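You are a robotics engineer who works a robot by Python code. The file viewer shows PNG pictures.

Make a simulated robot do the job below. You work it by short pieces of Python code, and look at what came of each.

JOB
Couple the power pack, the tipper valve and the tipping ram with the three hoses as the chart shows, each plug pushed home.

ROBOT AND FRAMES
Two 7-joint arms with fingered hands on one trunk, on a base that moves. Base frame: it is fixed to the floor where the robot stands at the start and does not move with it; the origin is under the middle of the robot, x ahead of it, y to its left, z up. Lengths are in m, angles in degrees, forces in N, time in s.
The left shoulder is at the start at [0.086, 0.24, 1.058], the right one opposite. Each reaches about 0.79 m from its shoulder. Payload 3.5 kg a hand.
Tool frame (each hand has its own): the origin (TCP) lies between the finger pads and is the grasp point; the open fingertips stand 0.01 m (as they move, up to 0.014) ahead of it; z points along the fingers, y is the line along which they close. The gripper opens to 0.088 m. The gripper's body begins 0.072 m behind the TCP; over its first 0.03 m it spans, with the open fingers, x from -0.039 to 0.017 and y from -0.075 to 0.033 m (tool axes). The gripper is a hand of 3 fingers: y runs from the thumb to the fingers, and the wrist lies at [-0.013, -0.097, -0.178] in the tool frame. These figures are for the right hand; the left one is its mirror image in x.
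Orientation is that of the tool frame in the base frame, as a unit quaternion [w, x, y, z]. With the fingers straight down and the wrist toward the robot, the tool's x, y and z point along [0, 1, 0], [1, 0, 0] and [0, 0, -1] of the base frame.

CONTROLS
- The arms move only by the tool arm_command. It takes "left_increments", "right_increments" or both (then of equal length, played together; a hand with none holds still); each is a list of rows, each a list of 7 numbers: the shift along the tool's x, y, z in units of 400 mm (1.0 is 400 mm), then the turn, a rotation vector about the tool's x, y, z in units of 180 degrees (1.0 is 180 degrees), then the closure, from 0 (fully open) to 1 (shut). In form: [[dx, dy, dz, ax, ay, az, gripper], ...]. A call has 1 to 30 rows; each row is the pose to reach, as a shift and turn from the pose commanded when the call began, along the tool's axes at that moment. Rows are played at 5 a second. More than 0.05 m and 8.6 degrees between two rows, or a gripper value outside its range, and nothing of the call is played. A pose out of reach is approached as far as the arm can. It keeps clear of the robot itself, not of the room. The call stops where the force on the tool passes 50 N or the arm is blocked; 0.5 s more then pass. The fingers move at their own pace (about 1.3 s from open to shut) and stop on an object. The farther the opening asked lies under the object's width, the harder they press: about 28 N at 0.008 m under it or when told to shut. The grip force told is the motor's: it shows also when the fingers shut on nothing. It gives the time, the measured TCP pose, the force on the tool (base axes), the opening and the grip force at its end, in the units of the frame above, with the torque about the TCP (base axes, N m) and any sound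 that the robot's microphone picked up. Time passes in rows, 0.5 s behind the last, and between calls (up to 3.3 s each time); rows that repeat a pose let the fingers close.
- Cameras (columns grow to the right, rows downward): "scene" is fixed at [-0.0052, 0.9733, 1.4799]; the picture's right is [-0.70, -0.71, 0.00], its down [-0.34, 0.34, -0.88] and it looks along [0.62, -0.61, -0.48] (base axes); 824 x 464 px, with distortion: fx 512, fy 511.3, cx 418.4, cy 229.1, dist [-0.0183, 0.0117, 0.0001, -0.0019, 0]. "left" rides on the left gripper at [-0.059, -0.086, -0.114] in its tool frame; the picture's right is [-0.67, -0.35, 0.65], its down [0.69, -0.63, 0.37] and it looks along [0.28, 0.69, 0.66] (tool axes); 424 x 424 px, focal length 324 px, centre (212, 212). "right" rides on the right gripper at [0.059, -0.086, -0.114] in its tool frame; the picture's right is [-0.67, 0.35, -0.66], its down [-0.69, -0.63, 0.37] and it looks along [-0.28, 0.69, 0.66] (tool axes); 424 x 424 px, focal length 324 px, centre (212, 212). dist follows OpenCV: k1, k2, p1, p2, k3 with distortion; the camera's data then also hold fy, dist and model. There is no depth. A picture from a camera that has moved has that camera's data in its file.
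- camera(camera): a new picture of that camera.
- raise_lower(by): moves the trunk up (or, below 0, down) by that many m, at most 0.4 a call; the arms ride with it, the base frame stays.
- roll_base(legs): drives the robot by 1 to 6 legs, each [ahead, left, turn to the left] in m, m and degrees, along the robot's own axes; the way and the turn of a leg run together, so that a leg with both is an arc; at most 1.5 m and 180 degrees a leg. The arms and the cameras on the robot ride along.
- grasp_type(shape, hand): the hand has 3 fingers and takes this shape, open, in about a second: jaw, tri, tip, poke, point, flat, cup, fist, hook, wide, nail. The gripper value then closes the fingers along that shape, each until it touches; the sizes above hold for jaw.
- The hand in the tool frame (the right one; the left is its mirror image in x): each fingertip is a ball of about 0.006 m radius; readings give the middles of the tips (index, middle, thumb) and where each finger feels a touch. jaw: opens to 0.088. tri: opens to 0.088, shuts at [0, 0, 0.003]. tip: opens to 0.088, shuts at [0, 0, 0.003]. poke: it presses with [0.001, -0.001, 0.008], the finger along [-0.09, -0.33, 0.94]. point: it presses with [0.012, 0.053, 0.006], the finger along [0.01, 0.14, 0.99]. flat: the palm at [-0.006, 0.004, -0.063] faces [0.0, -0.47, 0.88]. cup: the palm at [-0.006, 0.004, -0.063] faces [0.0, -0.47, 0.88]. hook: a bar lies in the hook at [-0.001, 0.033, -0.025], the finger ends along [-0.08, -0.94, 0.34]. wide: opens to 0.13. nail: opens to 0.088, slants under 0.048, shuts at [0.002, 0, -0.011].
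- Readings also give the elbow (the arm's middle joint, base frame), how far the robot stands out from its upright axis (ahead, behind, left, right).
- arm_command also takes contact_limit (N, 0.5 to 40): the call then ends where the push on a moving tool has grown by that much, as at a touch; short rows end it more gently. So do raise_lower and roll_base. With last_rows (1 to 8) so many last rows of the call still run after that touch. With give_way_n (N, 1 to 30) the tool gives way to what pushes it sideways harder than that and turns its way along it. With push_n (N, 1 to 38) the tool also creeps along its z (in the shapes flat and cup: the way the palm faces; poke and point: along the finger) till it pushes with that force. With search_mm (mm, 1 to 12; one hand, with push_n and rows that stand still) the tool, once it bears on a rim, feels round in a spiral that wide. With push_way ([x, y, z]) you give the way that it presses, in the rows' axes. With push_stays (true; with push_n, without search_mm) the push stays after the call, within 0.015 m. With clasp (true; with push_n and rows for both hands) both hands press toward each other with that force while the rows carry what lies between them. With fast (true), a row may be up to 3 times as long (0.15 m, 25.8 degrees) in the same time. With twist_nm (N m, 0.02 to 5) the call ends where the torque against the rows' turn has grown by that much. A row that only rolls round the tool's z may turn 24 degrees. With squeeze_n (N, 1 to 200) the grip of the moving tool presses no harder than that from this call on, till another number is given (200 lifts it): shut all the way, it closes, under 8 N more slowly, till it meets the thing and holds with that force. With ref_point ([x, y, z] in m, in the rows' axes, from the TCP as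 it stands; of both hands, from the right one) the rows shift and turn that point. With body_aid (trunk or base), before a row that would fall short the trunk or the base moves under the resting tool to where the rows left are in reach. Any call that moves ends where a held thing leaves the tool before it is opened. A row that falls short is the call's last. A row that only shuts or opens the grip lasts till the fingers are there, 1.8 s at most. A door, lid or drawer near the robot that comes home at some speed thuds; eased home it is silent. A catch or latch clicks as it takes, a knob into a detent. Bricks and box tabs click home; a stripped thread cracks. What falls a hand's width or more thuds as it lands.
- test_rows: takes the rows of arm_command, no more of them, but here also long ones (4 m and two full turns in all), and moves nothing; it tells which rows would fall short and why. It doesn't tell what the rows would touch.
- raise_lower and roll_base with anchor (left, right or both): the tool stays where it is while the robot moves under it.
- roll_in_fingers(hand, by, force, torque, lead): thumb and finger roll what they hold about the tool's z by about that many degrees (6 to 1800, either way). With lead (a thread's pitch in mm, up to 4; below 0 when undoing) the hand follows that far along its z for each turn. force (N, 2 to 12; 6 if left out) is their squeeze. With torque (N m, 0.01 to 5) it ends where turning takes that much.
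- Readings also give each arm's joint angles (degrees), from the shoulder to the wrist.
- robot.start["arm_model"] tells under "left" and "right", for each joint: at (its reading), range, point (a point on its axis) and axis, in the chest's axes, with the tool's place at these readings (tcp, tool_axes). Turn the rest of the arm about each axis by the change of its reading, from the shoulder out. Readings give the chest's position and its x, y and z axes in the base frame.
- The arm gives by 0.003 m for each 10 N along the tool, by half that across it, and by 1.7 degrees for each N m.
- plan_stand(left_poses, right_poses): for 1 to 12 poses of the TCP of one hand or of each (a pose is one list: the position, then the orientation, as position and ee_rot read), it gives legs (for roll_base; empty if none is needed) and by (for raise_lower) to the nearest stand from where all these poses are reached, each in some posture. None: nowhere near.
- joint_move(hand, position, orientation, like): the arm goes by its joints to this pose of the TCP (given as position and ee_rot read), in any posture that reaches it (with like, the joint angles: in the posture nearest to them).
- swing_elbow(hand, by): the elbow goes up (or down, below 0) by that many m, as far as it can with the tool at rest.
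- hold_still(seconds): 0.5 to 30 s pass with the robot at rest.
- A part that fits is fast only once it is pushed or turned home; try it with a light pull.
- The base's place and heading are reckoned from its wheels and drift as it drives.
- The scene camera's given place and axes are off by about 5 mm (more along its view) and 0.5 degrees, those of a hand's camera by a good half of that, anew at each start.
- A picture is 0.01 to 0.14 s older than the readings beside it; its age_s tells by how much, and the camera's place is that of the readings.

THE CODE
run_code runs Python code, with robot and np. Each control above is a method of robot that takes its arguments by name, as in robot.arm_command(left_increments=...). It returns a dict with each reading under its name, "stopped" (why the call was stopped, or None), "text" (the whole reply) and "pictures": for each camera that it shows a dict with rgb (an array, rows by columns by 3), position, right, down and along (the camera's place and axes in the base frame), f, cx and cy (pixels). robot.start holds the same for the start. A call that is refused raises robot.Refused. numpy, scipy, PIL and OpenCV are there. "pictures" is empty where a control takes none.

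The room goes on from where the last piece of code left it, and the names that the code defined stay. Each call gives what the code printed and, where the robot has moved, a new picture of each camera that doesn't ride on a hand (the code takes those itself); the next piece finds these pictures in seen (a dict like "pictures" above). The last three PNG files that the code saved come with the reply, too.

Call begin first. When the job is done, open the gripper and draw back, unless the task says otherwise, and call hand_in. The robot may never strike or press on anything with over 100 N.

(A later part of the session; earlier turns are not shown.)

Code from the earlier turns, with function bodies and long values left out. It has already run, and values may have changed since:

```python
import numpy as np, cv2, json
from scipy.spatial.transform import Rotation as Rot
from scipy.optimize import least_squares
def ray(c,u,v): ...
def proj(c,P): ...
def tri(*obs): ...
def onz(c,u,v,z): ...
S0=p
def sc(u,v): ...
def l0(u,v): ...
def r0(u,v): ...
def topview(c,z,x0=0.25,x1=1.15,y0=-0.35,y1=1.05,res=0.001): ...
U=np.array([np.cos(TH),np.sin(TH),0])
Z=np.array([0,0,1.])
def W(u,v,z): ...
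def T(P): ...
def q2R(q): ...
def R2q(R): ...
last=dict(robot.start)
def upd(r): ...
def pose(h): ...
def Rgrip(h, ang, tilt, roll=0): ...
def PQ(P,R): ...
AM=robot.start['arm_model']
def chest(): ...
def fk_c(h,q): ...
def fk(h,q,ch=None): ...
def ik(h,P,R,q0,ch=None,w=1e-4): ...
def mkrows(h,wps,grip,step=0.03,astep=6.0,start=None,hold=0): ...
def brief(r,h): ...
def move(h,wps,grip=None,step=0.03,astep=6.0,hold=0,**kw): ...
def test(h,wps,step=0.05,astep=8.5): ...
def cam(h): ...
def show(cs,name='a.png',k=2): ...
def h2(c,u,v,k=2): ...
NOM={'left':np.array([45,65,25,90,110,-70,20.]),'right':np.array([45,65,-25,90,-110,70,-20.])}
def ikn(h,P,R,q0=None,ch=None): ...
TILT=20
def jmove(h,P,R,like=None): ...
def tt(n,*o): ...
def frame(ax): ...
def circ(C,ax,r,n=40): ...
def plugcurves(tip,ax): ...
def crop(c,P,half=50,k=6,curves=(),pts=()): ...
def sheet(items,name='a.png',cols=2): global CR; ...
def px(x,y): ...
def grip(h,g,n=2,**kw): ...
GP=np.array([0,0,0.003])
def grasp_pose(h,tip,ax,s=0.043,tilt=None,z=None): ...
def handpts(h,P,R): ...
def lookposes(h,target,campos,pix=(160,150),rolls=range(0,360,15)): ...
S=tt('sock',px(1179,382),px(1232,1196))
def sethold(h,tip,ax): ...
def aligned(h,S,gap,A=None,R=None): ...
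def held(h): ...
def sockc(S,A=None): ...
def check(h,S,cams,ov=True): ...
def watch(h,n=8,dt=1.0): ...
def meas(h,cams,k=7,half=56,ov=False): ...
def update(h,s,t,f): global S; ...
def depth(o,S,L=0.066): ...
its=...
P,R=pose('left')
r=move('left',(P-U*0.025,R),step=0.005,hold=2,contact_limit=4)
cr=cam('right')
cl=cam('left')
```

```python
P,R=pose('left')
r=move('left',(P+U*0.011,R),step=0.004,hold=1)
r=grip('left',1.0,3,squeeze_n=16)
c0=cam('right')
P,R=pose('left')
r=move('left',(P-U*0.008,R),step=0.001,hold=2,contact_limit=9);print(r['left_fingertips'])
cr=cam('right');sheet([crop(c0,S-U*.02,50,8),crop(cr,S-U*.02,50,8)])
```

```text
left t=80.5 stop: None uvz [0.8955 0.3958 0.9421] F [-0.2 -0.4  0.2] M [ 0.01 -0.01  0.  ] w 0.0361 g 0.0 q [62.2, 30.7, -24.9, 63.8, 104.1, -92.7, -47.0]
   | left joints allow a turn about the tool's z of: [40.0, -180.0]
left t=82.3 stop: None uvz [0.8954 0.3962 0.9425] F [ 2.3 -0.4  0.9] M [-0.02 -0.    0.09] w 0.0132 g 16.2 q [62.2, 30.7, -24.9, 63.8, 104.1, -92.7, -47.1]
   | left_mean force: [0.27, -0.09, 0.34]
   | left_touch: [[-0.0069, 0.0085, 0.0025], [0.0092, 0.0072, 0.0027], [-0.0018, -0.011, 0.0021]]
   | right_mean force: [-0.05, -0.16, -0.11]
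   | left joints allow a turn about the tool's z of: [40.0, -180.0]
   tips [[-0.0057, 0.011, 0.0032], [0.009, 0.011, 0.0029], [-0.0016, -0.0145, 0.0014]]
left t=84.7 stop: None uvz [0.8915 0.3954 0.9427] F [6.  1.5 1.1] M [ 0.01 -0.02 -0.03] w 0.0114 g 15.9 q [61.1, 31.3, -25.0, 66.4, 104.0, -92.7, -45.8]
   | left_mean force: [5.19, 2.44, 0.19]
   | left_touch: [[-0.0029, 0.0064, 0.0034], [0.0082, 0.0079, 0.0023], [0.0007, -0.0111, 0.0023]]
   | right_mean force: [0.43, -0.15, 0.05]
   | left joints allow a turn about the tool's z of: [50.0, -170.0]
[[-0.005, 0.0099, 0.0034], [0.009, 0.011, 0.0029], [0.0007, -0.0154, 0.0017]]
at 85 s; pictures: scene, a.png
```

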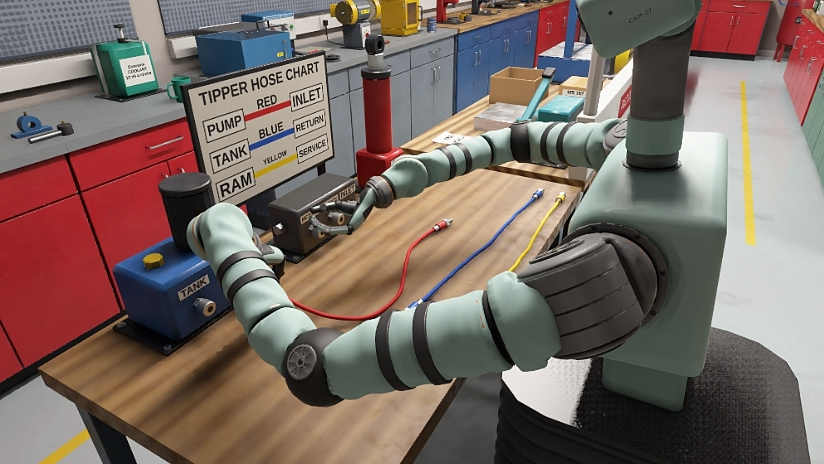

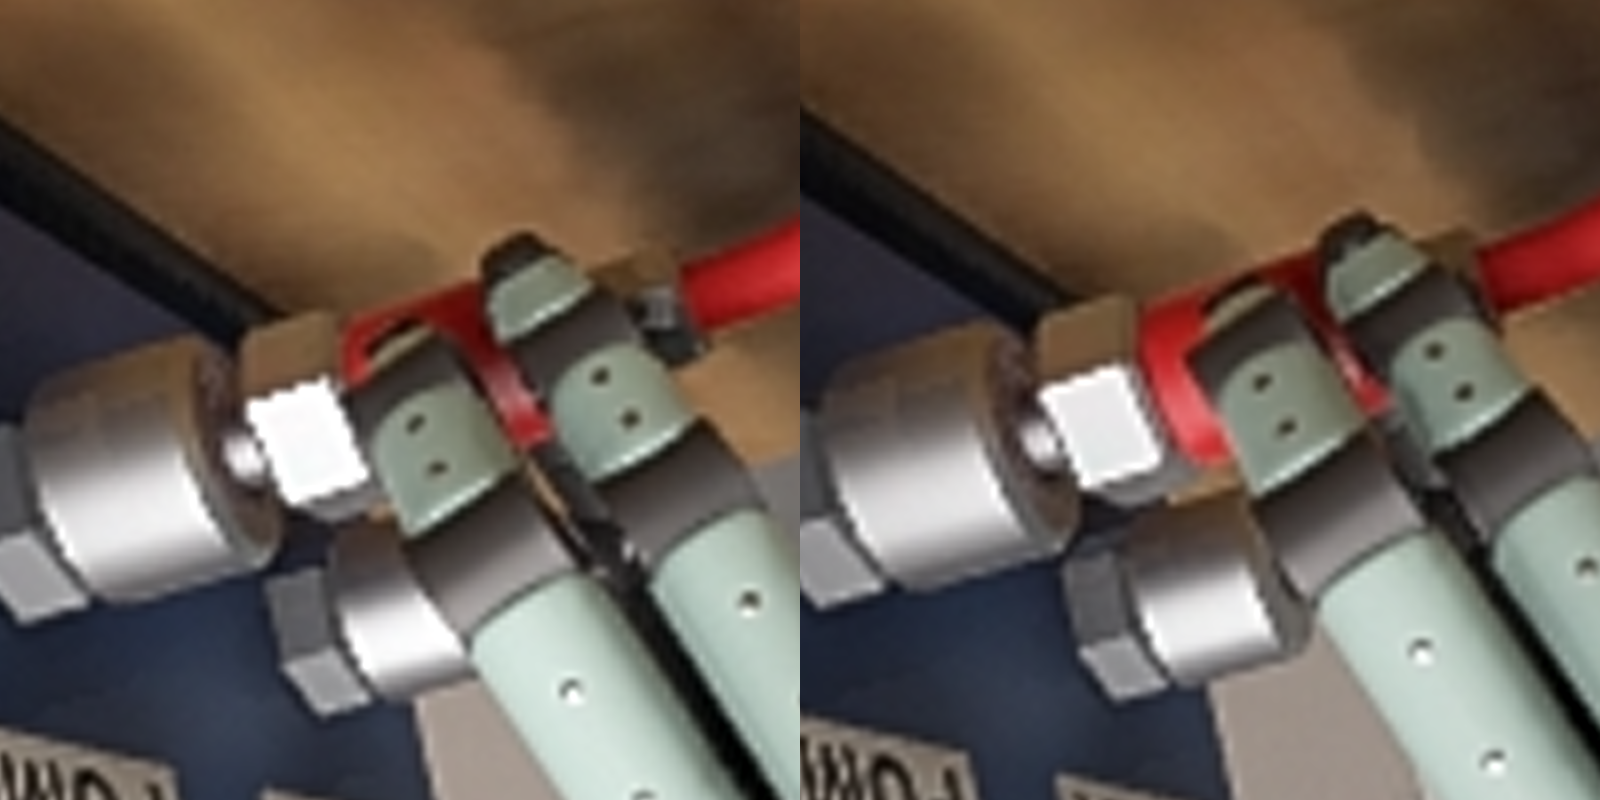

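```python
r=grip('left',0.6,1,squeeze_n=200)
Rp=Rgrip('left',0,45);C=S+U*(0.0114-0.059)-Z*0.001
r=move('left',(C-Rp@np.array([0.001,-0.001,0.003]),Rp),step=0.005,astep=4,hold=1,contact_limit=6)
r=grip('left',1.0,3)
c0=cam('right')
P,R=pose('left')
r=move('left',(P+U*0.02,R),step=0.002,hold=2,contact_limit=33);print(r['left_fingertips'])
cr=cam('right');sheet([crop(c0,S-U*.02,50,8),crop(cr,S-U*.02,50,8)])
```

```text
left t=86.5 stop: None uvz [0.8898 0.396  0.9421] F [ 0.   0.  -0.6] M [ 0.03  0.02 -0.02] w 0.0334 g 0.0 q [61.1, 31.3, -25.0, 66.2, 104.1, -92.7, -45.8]
   | left_mean force: [1.12, 0.68, 0.19]
   | right_mean force: [-0.07, -0.1, 0.12]
   | left joints allow a turn about the tool's z of: [50.0, -170.0]
   tips [[-0.0046, 0.0225, 0.0038], [0.0093, 0.0235, 0.0039], [0.0005, -0.0251, 0.0029]]
left t=88.5 stop: None uvz [0.877  0.3977 0.9407] F [0.7 0.6 0.4] M [-0.01  0.01  0.03] w 0.0344 g 0.0 q [42.4, 32.8, -19.9, 93.5, 77.6, -69.4, -54.4]
   | left joints allow a turn about the tool's z of: [270.0, -70.0]
left t=90.5 stop: None uvz [0.8769 0.3976 0.9399] F [-3.3 -1.1 -0.2] M [ 0.01  0.04 -0.05] w 0.0047 g 27.9 q [42.4, 32.7, -20.0, 93.3, 78.0, -69.5, -54.6]
   | left_mean force: [-0.93, -1.03, -0.02]
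   | left_touch: [[-0.0027, 0.0068, 0.0051], [0.0037, 0.0077, 0.005], [-0.0004, -0.006, 0.0028]]
   | right_mean force: [-0.13, -0.08, -0.18]
   | left joints allow a turn about the tool's z of: [270.0, -70.0]
   tips [[-0.0046, 0.0067, 0.0032], [0.0051, 0.0104, 0.0034], [-0.0007, -0.0104, 0.0017]]
left t=92.6 stop: stopped in row 8 (left hand): the force on the tool changed by as much as was asked; the commanded pose now lies on the row's line, as far along as the tool got uvz [0.875  0.3952 0.9387] F [-14.   -0.1  -0.1] M [-0.01 -0.09 -0.17] w 0.004 g 28.4 q [42.9, 32.6, -20.5, 92.3, 78.7, -69.3, -55.7]
   | left_touch: [[-0.0015, 0.0004, 0.0034], [0.013, 0.0041, 0.0064], [0.0012, -0.0072, 0.0008]]
   | left joints allow a turn about the tool's z of: [270.0, -70.0]
   | stopped in row 8 (left hand): the force on the tool changed by as much as was asked; the commanded pose now lies on the row's line, as far along as the tool got
[[-0.0045, 0.0019, 0.0011], [0.0122, 0.0071, 0.0016], [-0.0003, -0.0103, 0.0025]]
at 93 s; pictures: scene, a.png
```

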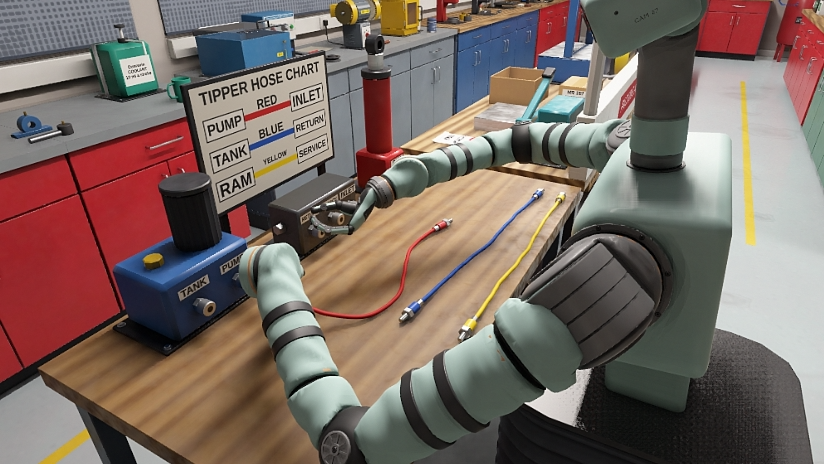

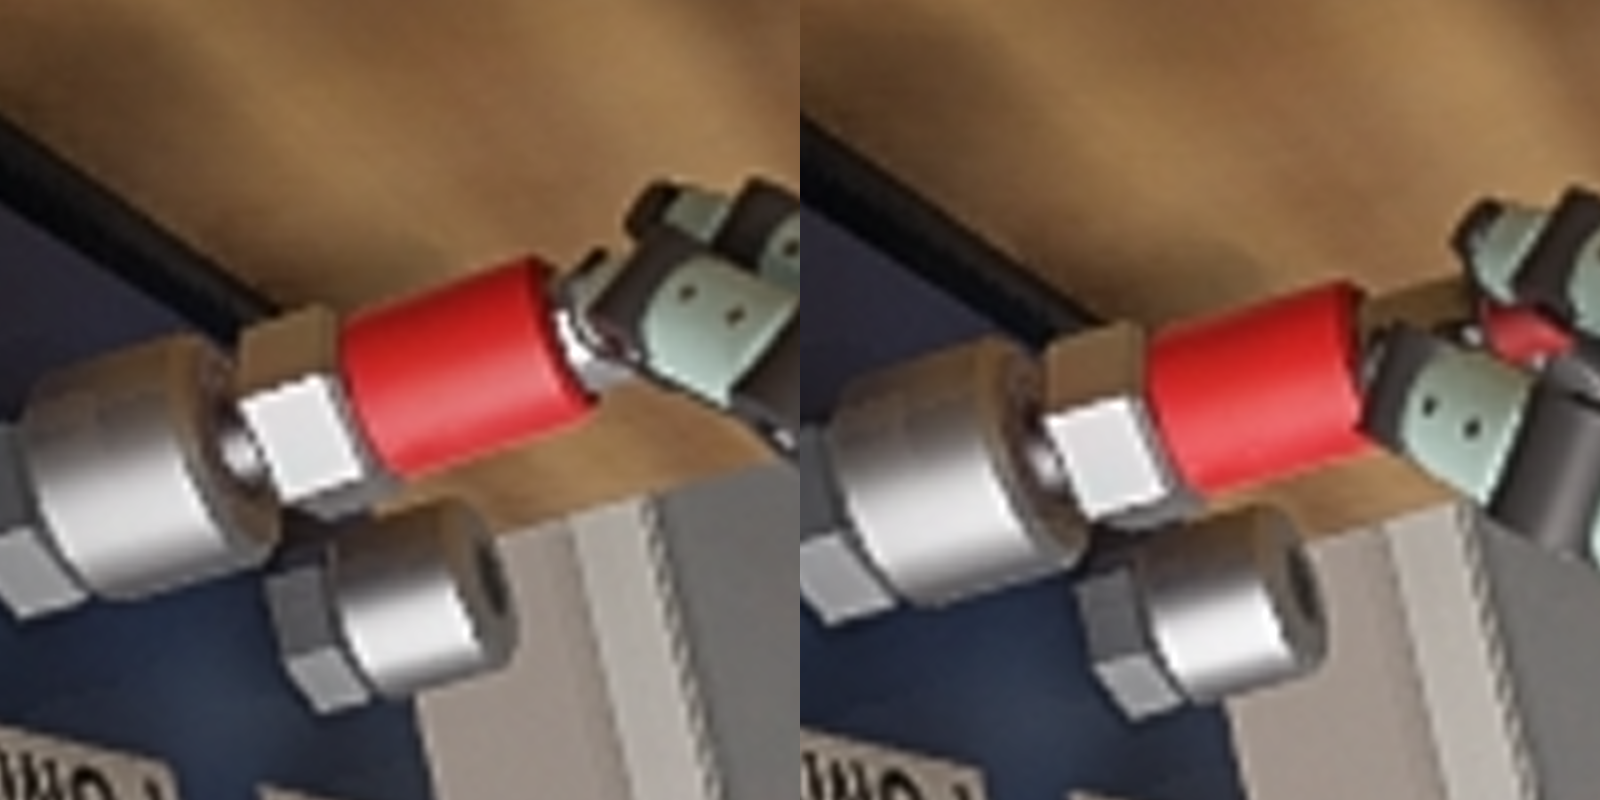

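```python
P,R=pose('left')
r=move('left',(P-U*0.006,R),step=0.003,hold=1)
r=grip('left',0.55,1)
P,R=pose('left')
r=move('left',(P+W(-.01,0,.05),R),step=0.01,hold=1,contact_limit=6)
P,R=pose('left')
r=move('left',(P+W(-.04,.0,.03),Rgrip('left',0,20)),step=0.01,hold=1)
cr=cam('right');cl=cam('left');sheet([crop(cl,S-U*.02,50,8),crop(cr,S-U*.02,50,8),crop(cl,S-U*.02,50,8,[np.array([S+U*.03,S-U*.07])]+sockc(S)),crop(cr,S-U*.02,50,8,[np.array([S+U*.03,S-U*.07])]+sockc(S))])
```

```text
left t=93.2 stop: None uvz [0.8747 0.3946 0.9398] F [ 3.7 -0.1  1.9] M [-0.05 -0.15 -0.11] w 0.0033 g 27.8 q [42.4, 32.9, -20.5, 93.7, 78.1, -69.3, -54.8]
   | left_touch: [[-0.001, 0.0019, 0.0041], [0.0126, 0.0036, 0.0059], [0.0009, -0.007, 0.0024]]
   | left joints allow a turn about the tool's z of: [270.0, -70.0]
left t=94.4 stop: None uvz [0.8737 0.3946 0.9381] F [0.4 0.5 0.2] M [-0.   -0.01  0.01] w 0.0406 g 0.1 q [42.3, 32.9, -20.5, 93.9, 78.0, -69.5, -54.3]
   | left_mean force: [0.81, 0.92, 0.49]
   | right_mean force: [0.03, 0.02, -0.06]
   | left joints allow a turn about the tool's z of: [270.0, -70.0]
   tips [[-0.0047, 0.0262, 0.0029], [0.0108, 0.0261, 0.0031], [0.0005, -0.0274, 0.0022]]
left t=97.1 stop: None uvz [0.8637 0.3968 0.9892] F [-0.9 -0.1 -0.6] M [-0.01  0.01  0.02] w 0.0406 g 0.1 q [45.7, 37.0, -20.1, 99.4, 81.7, -74.8, -46.0]
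   | left joints allow a turn about the tool's z of: [270.0, -80.0]
left t=98.6 stop: None uvz [0.8254 0.3953 1.0193] F [-0.5 -0.9 -0.7] M [0. 0. 0.] w 0.0406 g 0.1 q [58.6, 43.2, -26.3, 93.6, 108.4, -94.6, -22.7]
   | left joints allow a turn about the tool's z of: [210.0, -170.0]
at 99 s; pictures: scene, a.png
```

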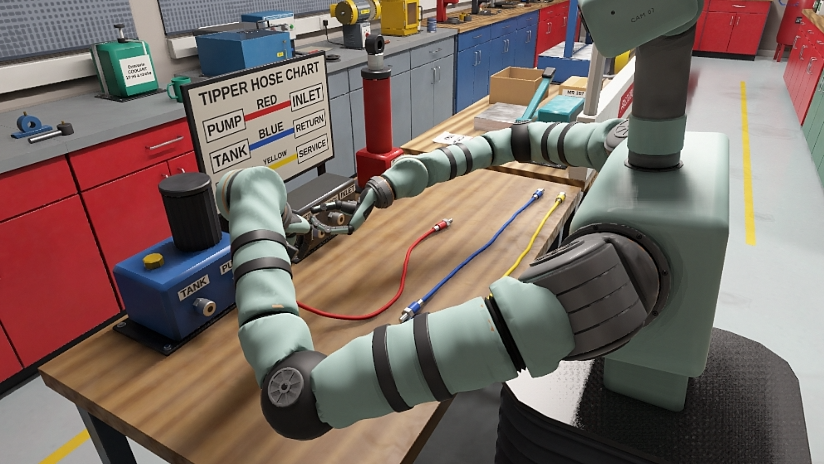

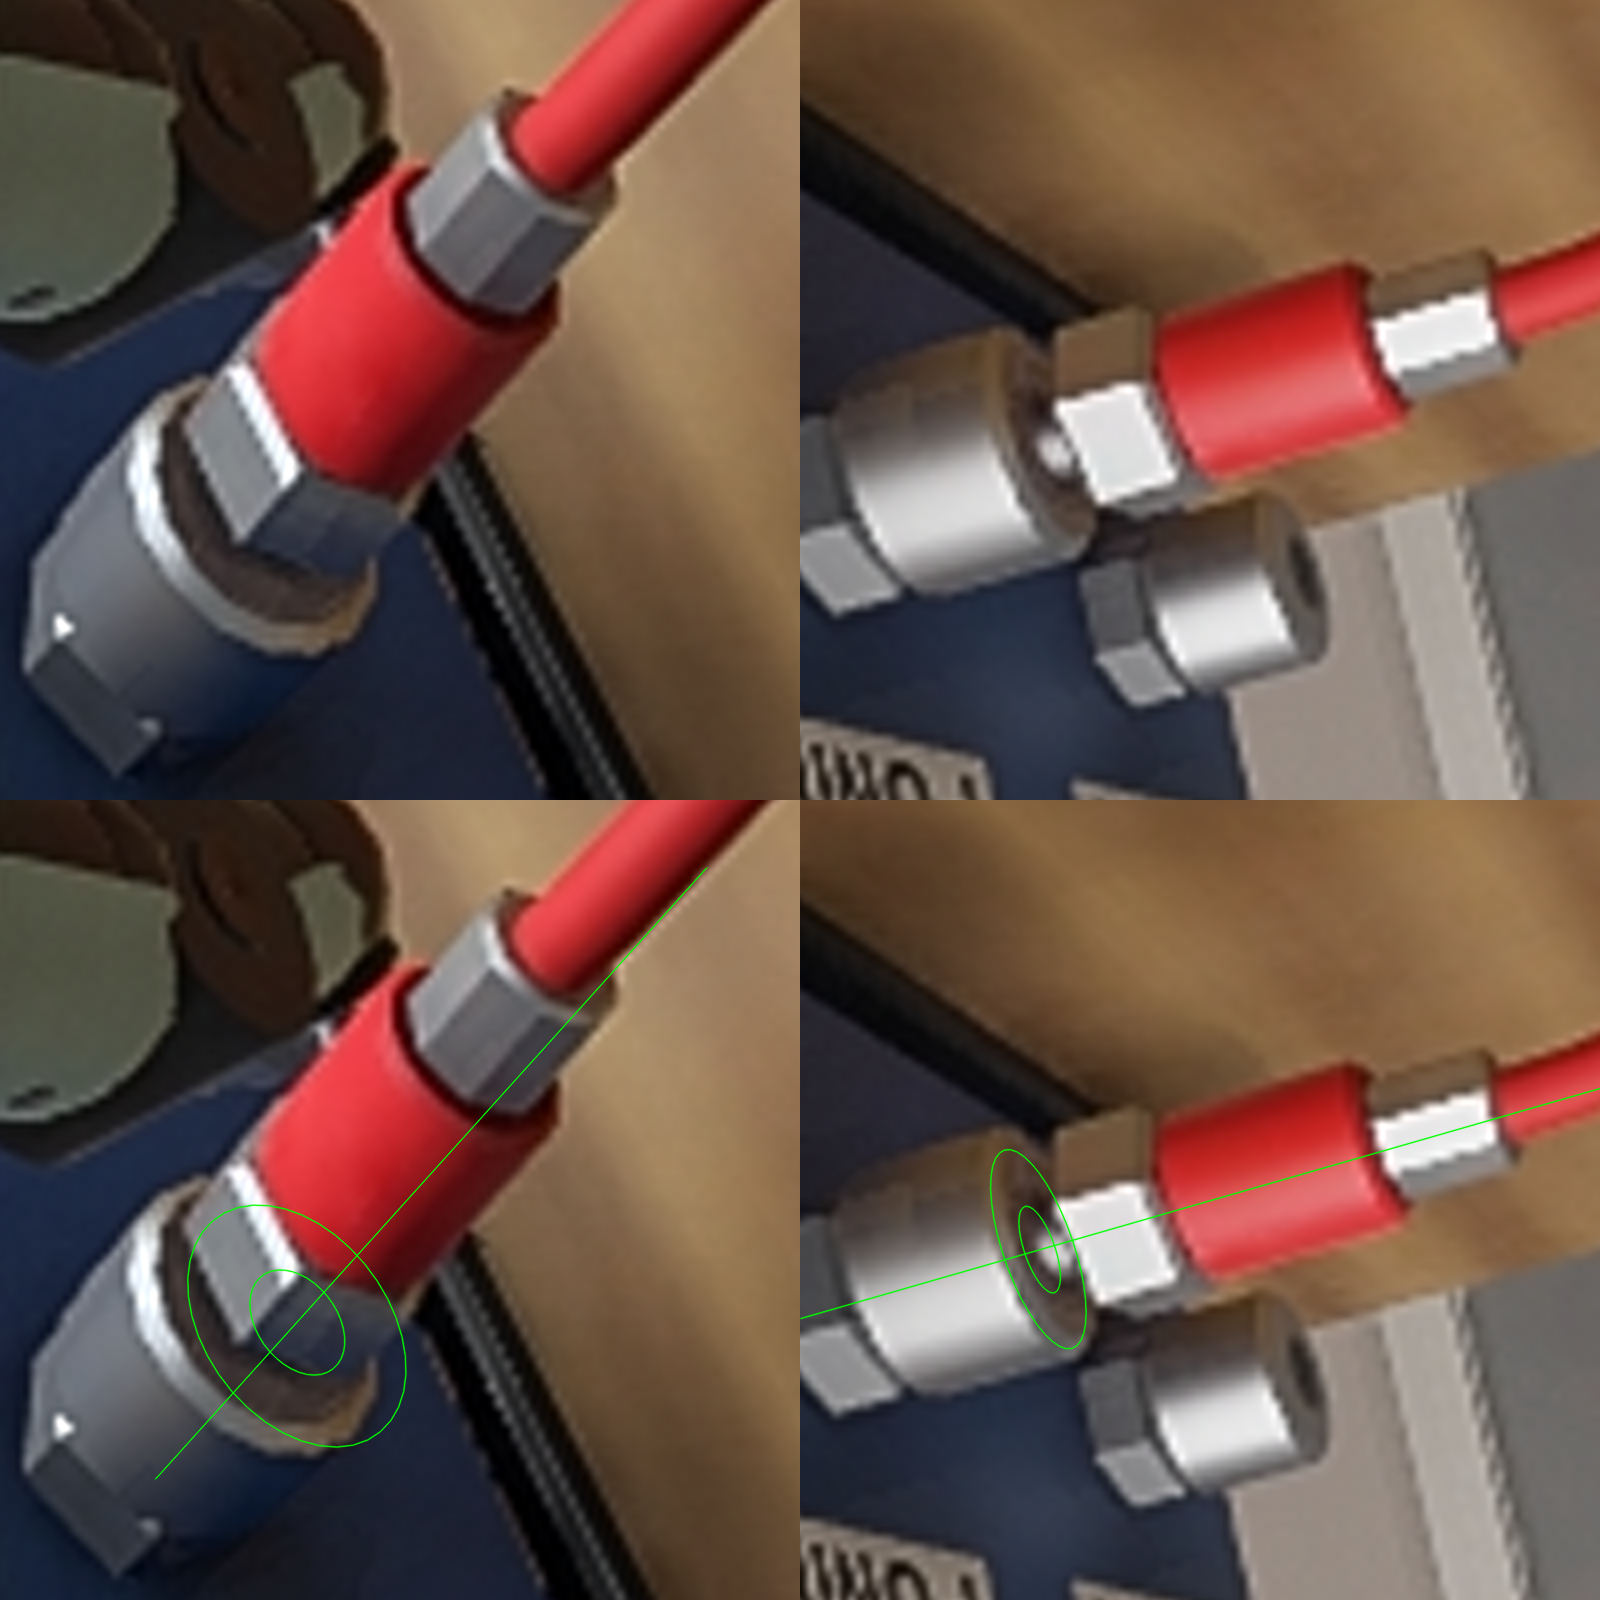

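```python
rng=np.random.default_rng(0)
def ikq(h,P,R,q0,wt=0.002,ch=None):
    rg=np.array(AM[h]['range']);q0=np.clip(q0,rg[:,0]+4,rg[:,1]-4)
    def f(q):
        p,r,_=fk(h,q,ch);return np.r_[p-P,0.2*Rot.from_matrix(r@R.T).as_rotvec(),wt*np.radians(q-q0)]
    s=least_squares(f,q0,bounds=(rg[:,0]+3,rg[:,1]-3),max_nfev=40,x_scale=50.)
    return s.x,np.linalg.norm(s.fun[:6])
def margin(h,q):
    rg=np.array(AM[h]['range']);return np.minimum(q-rg[:,0],rg[:,1]-q).min()
def families(h,P,R,n=40):
    out=[]
    for i in range(n):
        q0=np.r_[rng.uniform(20,90),rng.uniform(30,80),rng.uniform(-70,30),rng.uniform(60,120),rng.uniform(-160,160,3)]
        q,e=ikq(h,P,R,q0)
        if e>0.002 or any(np.abs(q-x).max()<25 for x in out): continue
        out.append(q)
    for q in sorted(out,key=lambda q:-margin(h,q)):
        el=T(fk(h,q)[2][3])
        if el[2]>0.98: print(np.round(q),'m %.0f'%margin(h,q),np.round(el,2))
    return out
sc1=seen['scene']
print(T(onz(sc1,440,226.5,.89)),T(onz(sc1,452,220.5,.89)),T(onz(S0,241,394,.89)))
print('pick');f1=families('right',W(.755,-.04,.89),Rgrip('right',-105,20))
print('ins');f2=families('right',W(.90,.03,.94),Rgrip('right',0,20))
```

```text
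[ 0.7477 -0.0403  0.89  ] [ 0.7356 -0.082   0.89  ] [0.7754 0.5752 0.89  ]
pick
[  51.   62.  -55.  115.   68. -116.  107.] m 29 [ 0.51 -0.2   1.09]
[  73.   68.  -84.  116.   70. -102.  115.] m 28 [ 0.54 -0.2   1.17]
[ 116.   52. -142.  115. -149.   67.  -85.] m 5 [ 0.59 -0.1   1.3 ]
[  42.   56.  -43.  115.  161.  122. -162.] m 3 [ 0.5  -0.19  1.04]
[  95.   66. -113.  116. -161.   87. -110.] m 3 [ 0.56 -0.17  1.23]
ins
[ 71.  55. -62.  64. -83.  67.  77.] m 62 [ 0.58 -0.15  1.14]
[  56.   34.  -11.   63.  103. -101.  -52.] m 57 [ 0.57 -0.1   1.04]
[  91.   57. -102.   64.  -42.   51.   66.] m 45 [ 0.59 -0.14  1.21]
[ 64.  50. -44.  63. 122. -77. -60.] m 42 [ 0.57 -0.14  1.1 ]
[  57.   37.  -17.   63. -132.   96.   69.] m 32 [ 0.57 -0.11  1.05]
[ 69.   0.  57.  64. 130. 137.  14.] m 23 [0.6  0.06 1.05]
[ 104.   51. -131.   63. -161.  -48. -107.] m 3 [ 0.6  -0.1   1.25]
[ 60.  10.  32.  63. 161. 130.  33.] m 3 [0.59 0.01 1.02]
at 99 s; pictures: none, as the robot has not moved
```

```python
NOM['right']=np.array([55,55,-45,90,95,-90,20.])
NOM['left']=np.array([45,45,-20,90,85,-90,10.])
def jpath(h,q1):
    q0=np.array(last[h+'_joint angles']);
    hp=np.array([[T(x) for x in handpts(h,*fk(h,q0+(q1-q0)*s)[:2])] for s in np.linspace(0,1,21)]).reshape(-1,3)
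    print('hand box',hp.min(0),hp.max(0))
P,R=pose('right')
r=move('right',(W(.74,.10,1.15),R),grip=0.5,step=0.03)
Pn,Rn=W(.745,-.04,1.08),Rgrip('right',-105,20)
q,e=ikn('right',Pn,Rn);print(q,e);jpath('right',q)
```

```text
right t=100.7 stop: None uvz [0.7414 0.1019 1.1523] F [-0.1 -0.1 -0.1] M [ 0.02  0.   -0.02] w 0.0431 g 0.0 q [40.8, 86.9, -27.9, 127.2, -55.7, 26.2, 8.6]
   | right joints allow a turn about the tool's z of: [170.0, -60.0]
[  67.6117   68.6599  -40.5767  120.988   111.7086 -147.2322  119.5962] 5.359229398936311e-05
hand box [ 0.606  -0.0866  1.0659] [0.8946 0.1542 1.2912]
at 101 s; pictures: scene
```

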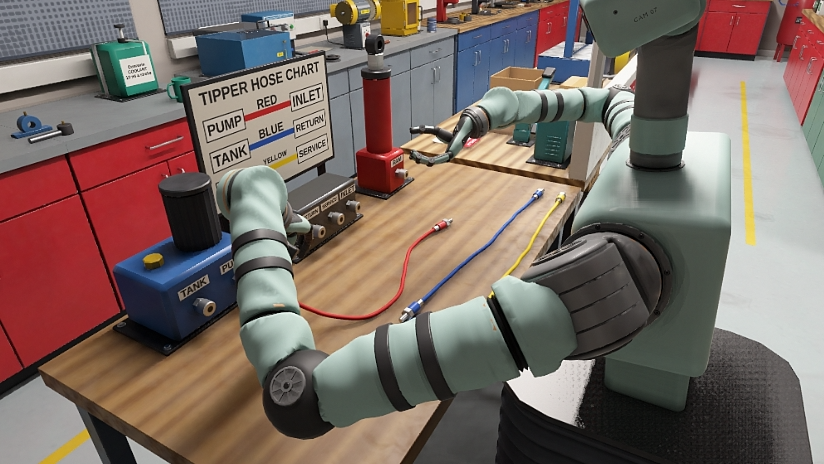

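```python
Pn,Rn=W(.745,-.04,1.05),Rgrip('right',-100,10)
r=jmove('right',Pn,Rn)
RV=[cam('right')]
r=move('right',(W(.72,-.11,1.0),Rgrip('right',-100,0)),hold=2);RV.append(cam('right'))
r=move('right',(W(.79,-.07,1.0),Rgrip('right',-65,0)),hold=2);RV.append(cam('right'))
r=move('right',(W(.755,-.04,.96),Rgrip('right',-105,20)),hold=2);RV.append(cam('right'))
sheet([crop(c,(212,212),212,2) for c in RV])
```

```text
right t=103.6 stop: None uvz [ 0.7442 -0.0391  1.0498] F [-0.2  0.2  0. ] M [ 0.01 -0.04 -0.01] w 0.0436 g 0.0 q [50.5, 67.5, -23.8, 124.1, 98.4, -131.0, 103.0]
elbow [ 0.4963 -0.2222  1.1199]
right t=104.8 stop: None uvz [ 0.7229 -0.114   0.9998] F [-0.1 -0.7 -0.5] M [ 0.    0.   -0.01] w 0.0436 g 0.0 q [19.3, 67.5, 2.3, 123.7, 86.0, -107.3, 77.7]
   | left_mean force: [0.06, 0.11, -0.29]
   | right_mean force: [0.19, -0.75, 0.1]
   | right joints allow a turn about the tool's z of: [60.0, -120.0]
right t=106.6 stop: None uvz [ 0.7867 -0.0665  0.9991] F [-0.3  0.1  0.3] M [ 0.02 -0.01  0.02] w 0.0436 g 0.0 q [34.0, 57.2, -3.1, 105.4, 95.8, -100.1, 33.6]
   | left_mean force: [-0.09, -0.11, -0.01]
   | right_mean force: [0.02, -0.05, -0.53]
   | right joints allow a turn about the tool's z of: [90.0, -90.0]
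right t=108.7 stop: None uvz [ 0.7563 -0.0404  0.9607] F [ 0.4 -0.2 -0.2] M [ 0.01  0.01 -0.01] w 0.0436 g 0.1 q [43.5, 53.5, -30.5, 119.1, 81.0, -141.6, 106.5]
   | left_mean force: [0.17, -0.1, -0.15]
   | right_mean force: [0.09, -0.49, 0.13]
   | right joints allow a turn about the tool's z of: [10.0, -150.0]
at 109 s; pictures: scene, a.png
```

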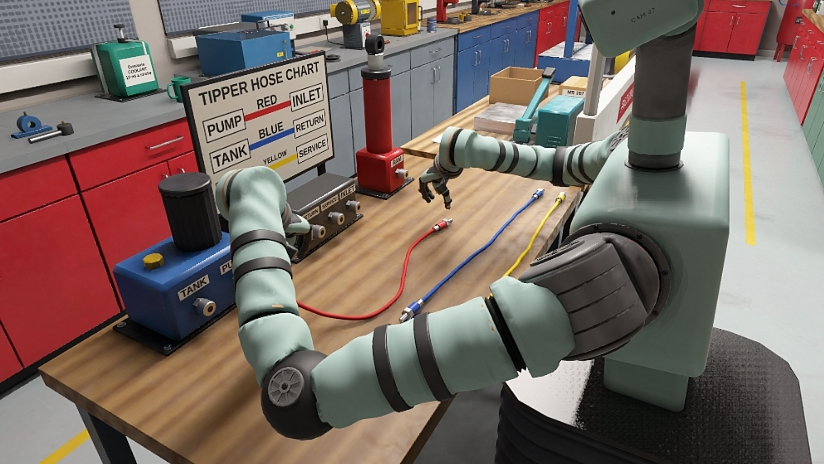

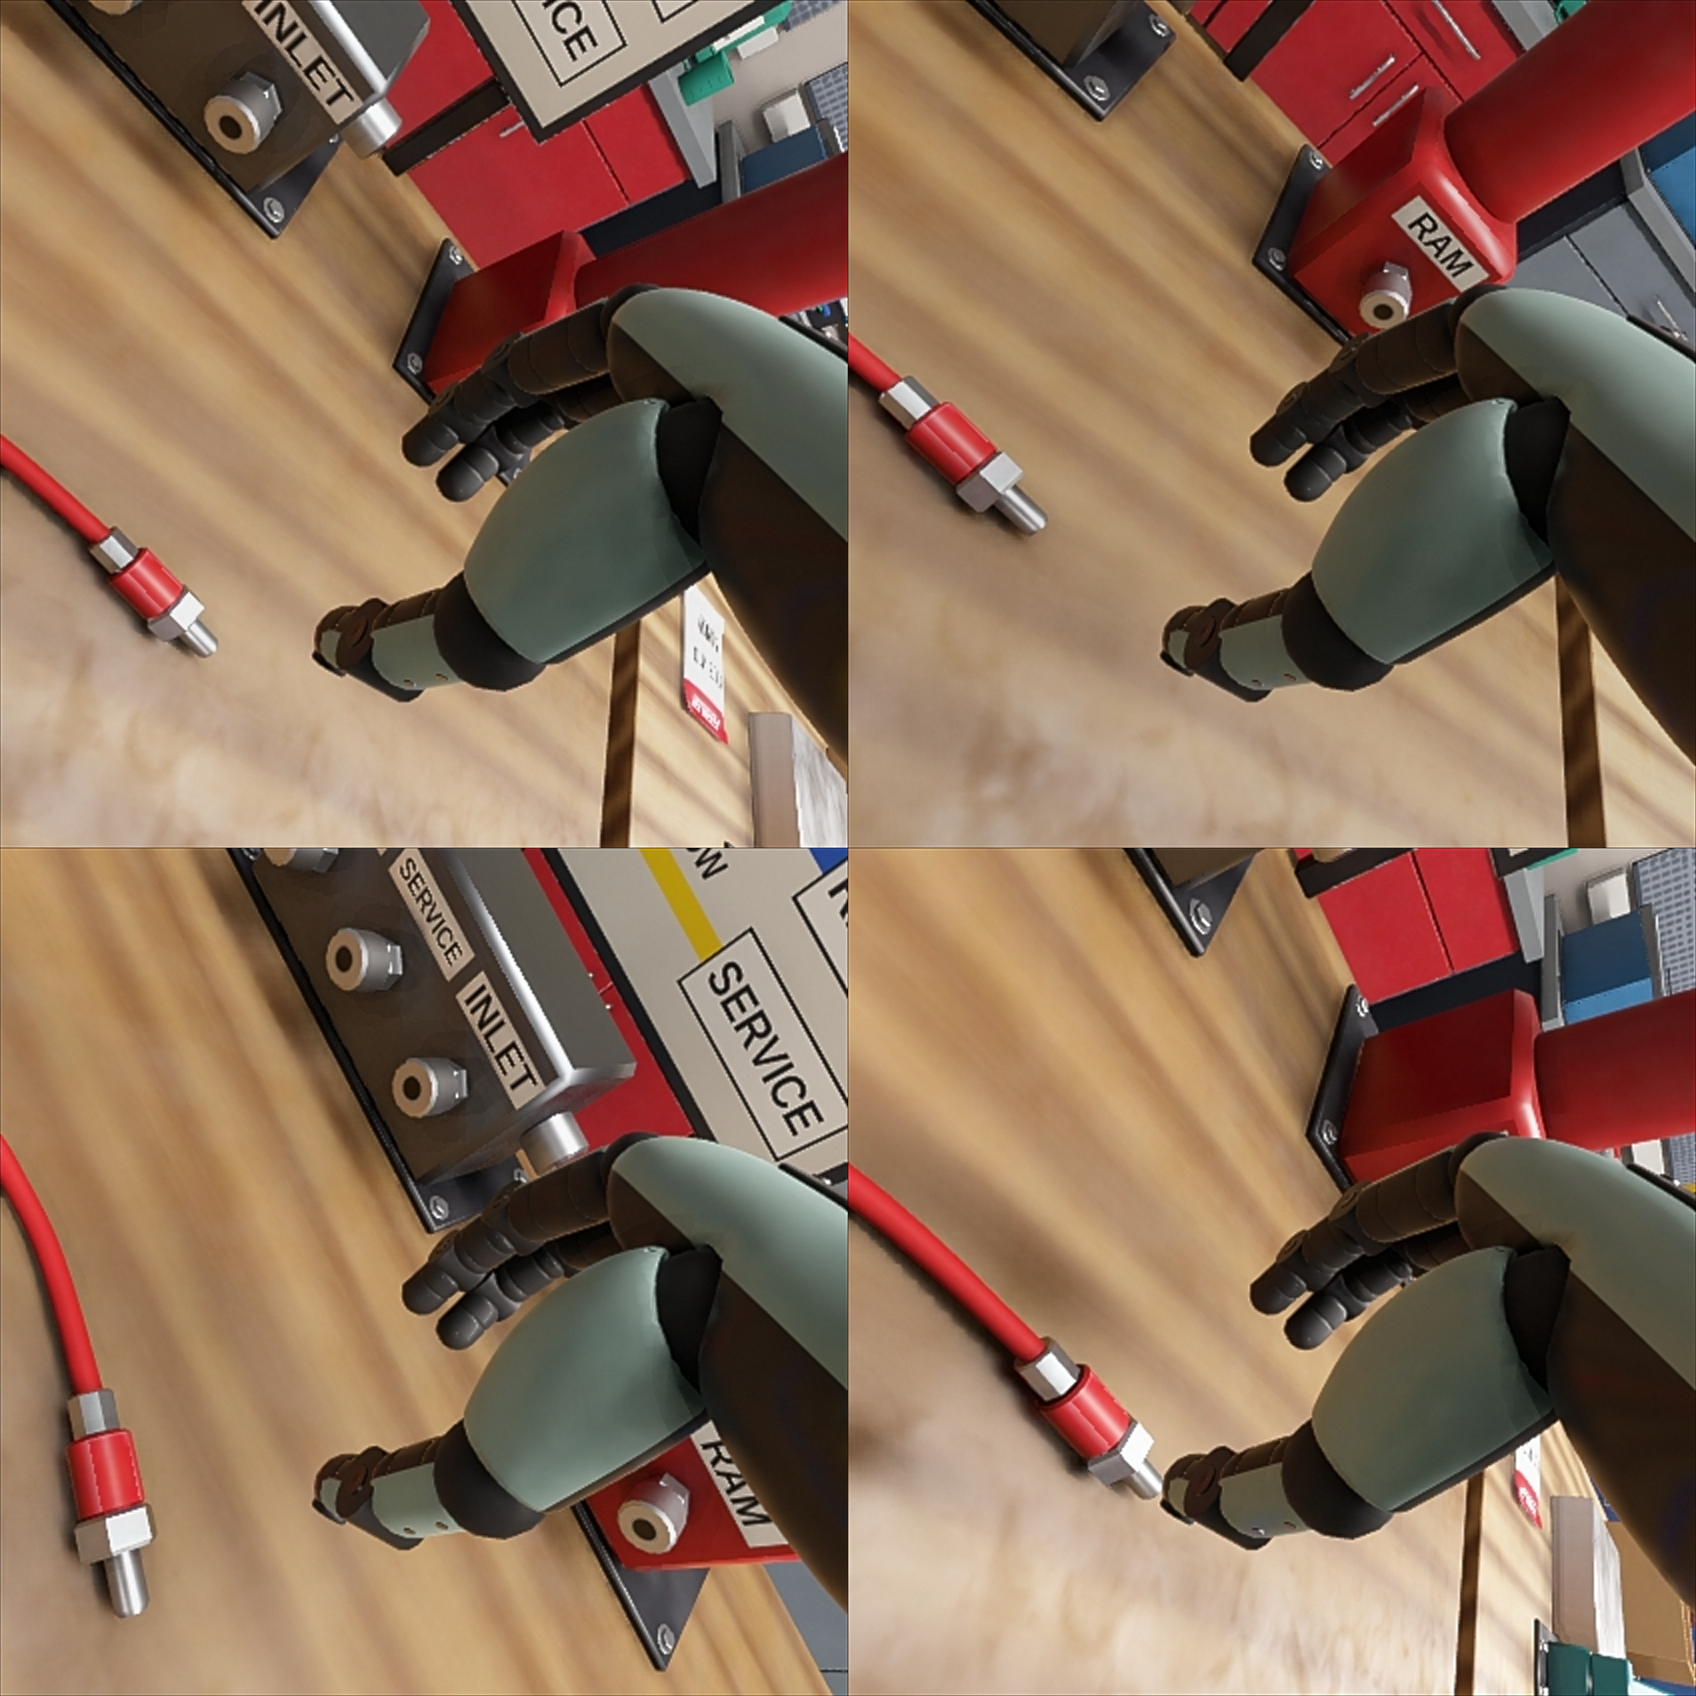

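```python
def tp_(n,*xy): return tt(n,*[px(*x) for x in xy])
INLET=tp_('inlet',(230,127),(412,1088))
RAM=tp_('ram',(1383,312),(644,1528))
print('service',T(onz(*px(344,961),INLET[2])))
tip=tp_('tip',(209,651),(1037,525),(131,1610),(1153,1490))
fe=tp_('fe',(103,538),(895,386),(90,1397),(1037,1352))
ax=(tip-fe)/np.linalg.norm(tip-fe);print(T(ax),np.linalg.norm(tip-fe))
sheet([crop(v,tip-ax*.033,66,5,plugcurves(tip,ax)) for v in RV])
```

```text
inlet [0.9287 0.0384 0.9447] [0.3 0.3]
ram [ 0.9505 -0.1997  0.9297] [1. 1.]
service [0.9286 0.1056 0.9447]
tip [ 0.7481 -0.0922  0.894 ] [0.9 1.1 0.9 0.1]
fe [ 0.765  -0.0289  0.8934] [0.7 1.  0.6 0.4]
[-0.2589 -0.9659  0.0095] 0.06544913164251598
at 109 s; pictures: a.png
```

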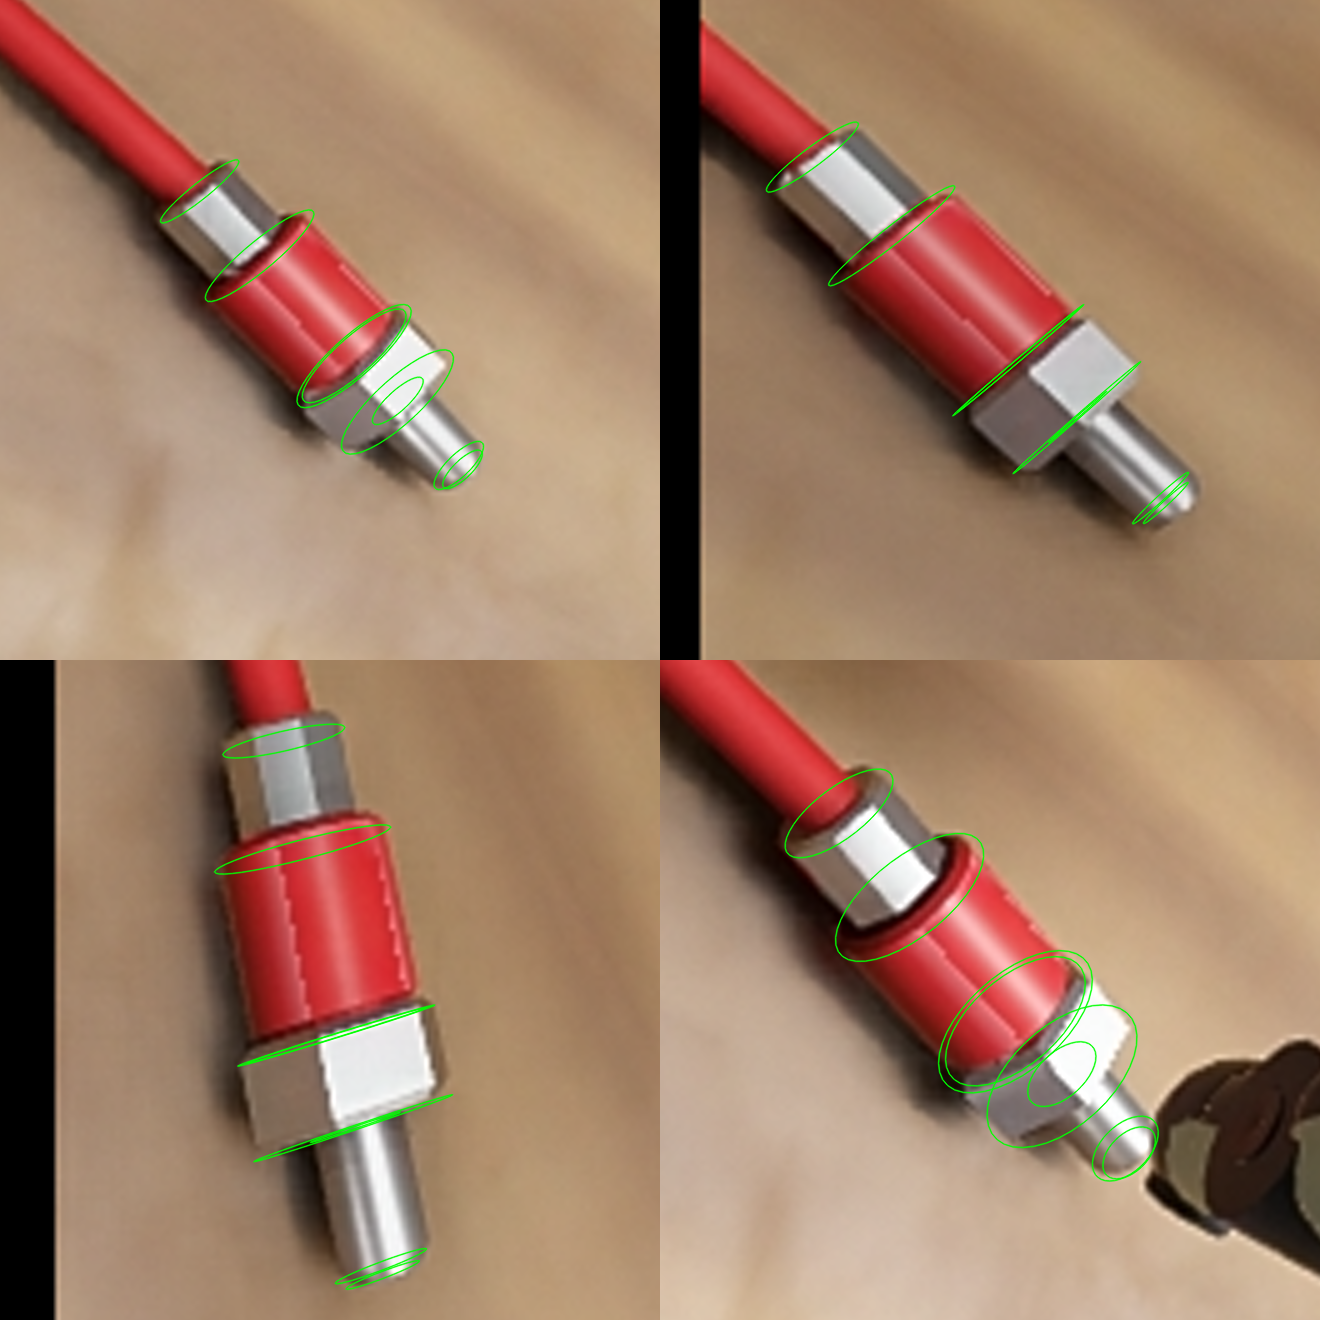

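```python
Pg,Rg=grasp_pose('right',tip,ax,s=0.044,z=0.890)
r=move('right',(Pg+Z*0.025,Rg),hold=1)
r=move('right',(Pg,Rg),step=0.003,contact_limit=3,hold=1)
print(T(Pg))
c=cam('right');P,R=pose('right');sheet([crop(c,P,100,4,plugcurves(tip,ax),[P+R@GP])],cols=1)
```

```text
right t=109.6 stop: None uvz [ 0.7586 -0.0496  0.9198] F [-0.3 -0.4  0.2] M [-0.01 -0.02 -0.04] w 0.0436 g 0.1 q [38.9, 52.7, -32.1, 116.3, 69.1, -130.4, 98.0]
   | right joints allow a turn about the tool's z of: [20.0, -160.0]
right t=112.1 stop: None uvz [ 0.7603 -0.0476  0.8931] F [0.2 0.8 0.9] M [ 0.04  0.01 -0.02] w 0.0436 g 0.1 q [37.2, 51.6, -34.3, 114.3, 63.0, -125.0, 95.8]
   | right joints allow a turn about the tool's z of: [30.0, -170.0]
[ 0.7597 -0.0487  0.8928]
at 112 s; pictures: scene, a.png
```

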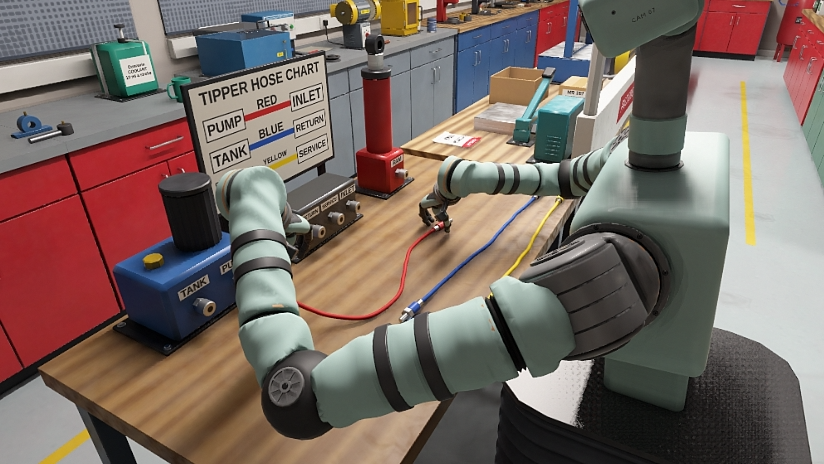

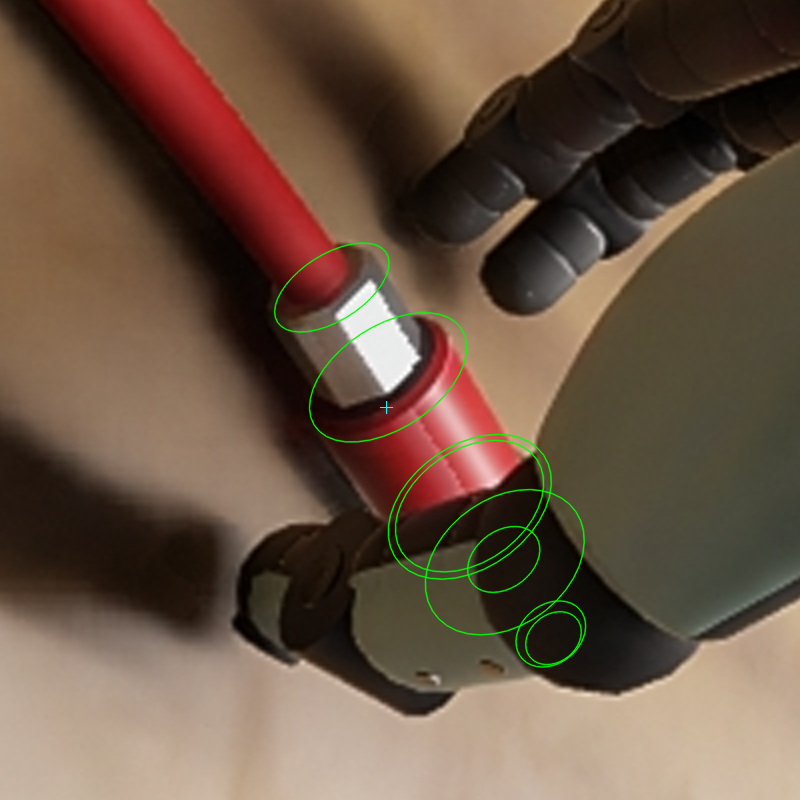

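```python
r=grip('right',1.0,3,squeeze_n=16)
P,R=pose('right')
r=move('right',(P+Z*0.05,R),step=0.01,hold=1)
wp=[(W(.80,-.01,.955),Rgrip('right',-50,TILT)),(W(.85,.038,.944),Rgrip('right',0,TILT))]
test('right',wp)
r=move('right',wp,step=0.012,astep=4.2,hold=2);print('elbow',T(r['right_elbow']),r['right_fingertips'])
c=cam('right');show([c],k=2)
o=lookposes('left',W(.90,.038,.94),W(.83,.315,1.03),pix=(264,150))
```

```text
right t=114.1 stop: None uvz [ 0.7602 -0.0476  0.8929] F [-0.1 -0.4  0.3] M [0.   0.01 0.06] w 0.0129 g 16.2 q [37.2, 51.6, -34.4, 114.3, 63.0, -125.0, 95.8]
   | left_mean force: [0.18, 0.02, 0.19]
   | right_mean force: [0.25, -0.2, 0.09]
   | right_touch: [[0.0039, 0.0081, 0.003], [-0.0101, 0.009, 0.0031], [-0.0001, -0.0107, 0.0023]]
   | right joints allow a turn about the tool's z of: [30.0, -170.0]
   tips [[0.0051, 0.0116, 0.0037], [-0.0093, 0.0124, 0.0036], [0.0005, -0.0141, 0.0019]]
right t=115.8 stop: None uvz [ 0.7583 -0.047   0.9411] F [ 0.7 -0.6  0.2] M [0.02 0.02 0.02] w 0.0124 g 16.1 q [40.8, 52.9, -30.3, 117.4, 74.6, -135.7, 100.5]
   | right_touch: [[0.0037, 0.0082, 0.0028], [-0.0102, 0.0081, 0.003], [-0.0001, -0.0108, 0.0016]]
   | right joints allow a turn about the tool's z of: [20.0, -150.0]
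every row is in reach
right fingertips at the last pose, as now bent (base frame): [[0.8, 0.292, 0.941], [0.812, 0.296, 0.946], [0.81, 0.268, 0.944]]
right t=121.4 stop: None uvz [0.8515 0.0382 0.946 ] F [-0.   0.6 -0.2] M [-0.03 -0.03 -0.03] w 0.0113 g 15.8 q [50.6, 49.6, -26.6, 82.6, 112.1, -85.1, -46.2]
   | left_mean force: [-0.12, -0.07, 0.17]
   | right_mean force: [-0.02, 0.23, -0.93]
   | right_touch: [[0.0037, 0.0083, 0.0029], [-0.0099, 0.0084, 0.003], [-0.001, -0.0114, 0.0031]]
   | right joints allow a turn about the tool's z of: [190.0, -190.0]
elbow [ 0.5362 -0.1639  1.0584] [[0.0044, 0.011, 0.0031], [-0.0093, 0.0124, 0.0036], [-0.0007, -0.0147, 0.0027]]
0 q [ 56.   9. -20.  47. 122. -75.  40.] tcp [0.826  0.188  0.9421] zmin 0.899 umax 0.908 v 0.151..0.399 elb [0.57 0.49 1.  ]
1 q [ 61.   7. -15.  37. 120. -80.  24.] tcp [0.8384 0.1934 0.935 ] zmin 0.912 umax 0.918 v 0.154..0.404 elb [0.59 0.47 1.02]
2 q [ 68.   5. -10.  25. 117. -84.   7.] tcp [0.8525 0.1981 0.9315] zmin 0.926 umax 0.935 v 0.155..0.406 elb [0.6  0.46 1.05]
3 q [ 81.   5. -11.  17. 107. -78. -47.] tcp [0.9065 0.2046 0.9537] zmin 0.922 umax 0.958 v 0.149..0.383 elb [0.62 0.44 1.11]
4 q [ 76.   8. -19.  31. 107. -74. -52.] tcp [0.9147 0.2025 0.9664] zmin 0.934 umax 0.947 v 0.145..0.372 elb [0.62 0.45 1.09]
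5 q [ 74.  11. -24.  42. 105. -70. -59.] tcp [0.9194 0.1991 0.9806] zmin 0.951 umax 0.933 v 0.140..0.359 elb [0.62 0.47 1.08]
6 q [ 72.  13. -29.  52. 102. -64. -67.] tcp [0.9203 0.1946 0.9952] zmin 0.972 umax 0.935 v 0.135..0.347 elb [0.61 0.49 1.07]
7 q [ 70.  16. -33.  60.  98. -59. -75.] tcp [0.9173 0.1892 1.0093] zmin 0.993 umax 0.941 v 0.130..0.345 elb [0.61 0.5  1.06]
8 q [ 68.  18. -36.  68.  93. -54. -83.] tcp [0.9107 0.1835 1.0218] zmin 1.012 umax 0.941 v 0.126..0.344 elb [0.61 0.51 1.06]
9 q [ 66.  20. -39.  75.  88. -49. -93.] tcp [0.9008 0.1777 1.032 ] zmin 1.011 umax 0.935 v 0.122..0.345 elb [0.6  0.53 1.05]
10 q [  64.   22.  -41.   81.   83.  -44. -104.] tcp [0.8884 0.1722 1.0391] zmin 1.010 umax 0.924 v 0.119..0.346 elb [0.6  0.54 1.04]
11 q [  61.   23.  -42.   85.   79.  -39. -117.] tcp [0.8743 0.1675 1.0426] zmin 0.995 umax 0.908 v 0.117..0.349 elb [0.59 0.55 1.03]
12 q [  58.   24.  -43.   88.   78.  -35. -134.] tcp [0.8594 0.1638 1.0424] zmin 0.980 umax 0.888 v 0.117..0.352 elb [0.58 0.55 1.02]
13 q [ 48.  13. -28.  65. 122. -61.  71.] tcp [0.8095 0.1764 0.9649] zmin 0.894 umax 0.881 v 0.142..0.380 elb [0.54 0.52 0.97]
14 q [ 51.  11. -24.  56. 123. -69.  55.] tcp [0.8161 0.1822 0.9523] zmin 0.893 umax 0.895 v 0.147..0.390 elb [0.56 0.5  0.98]
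at 121 s; pictures: scene, a.png
```

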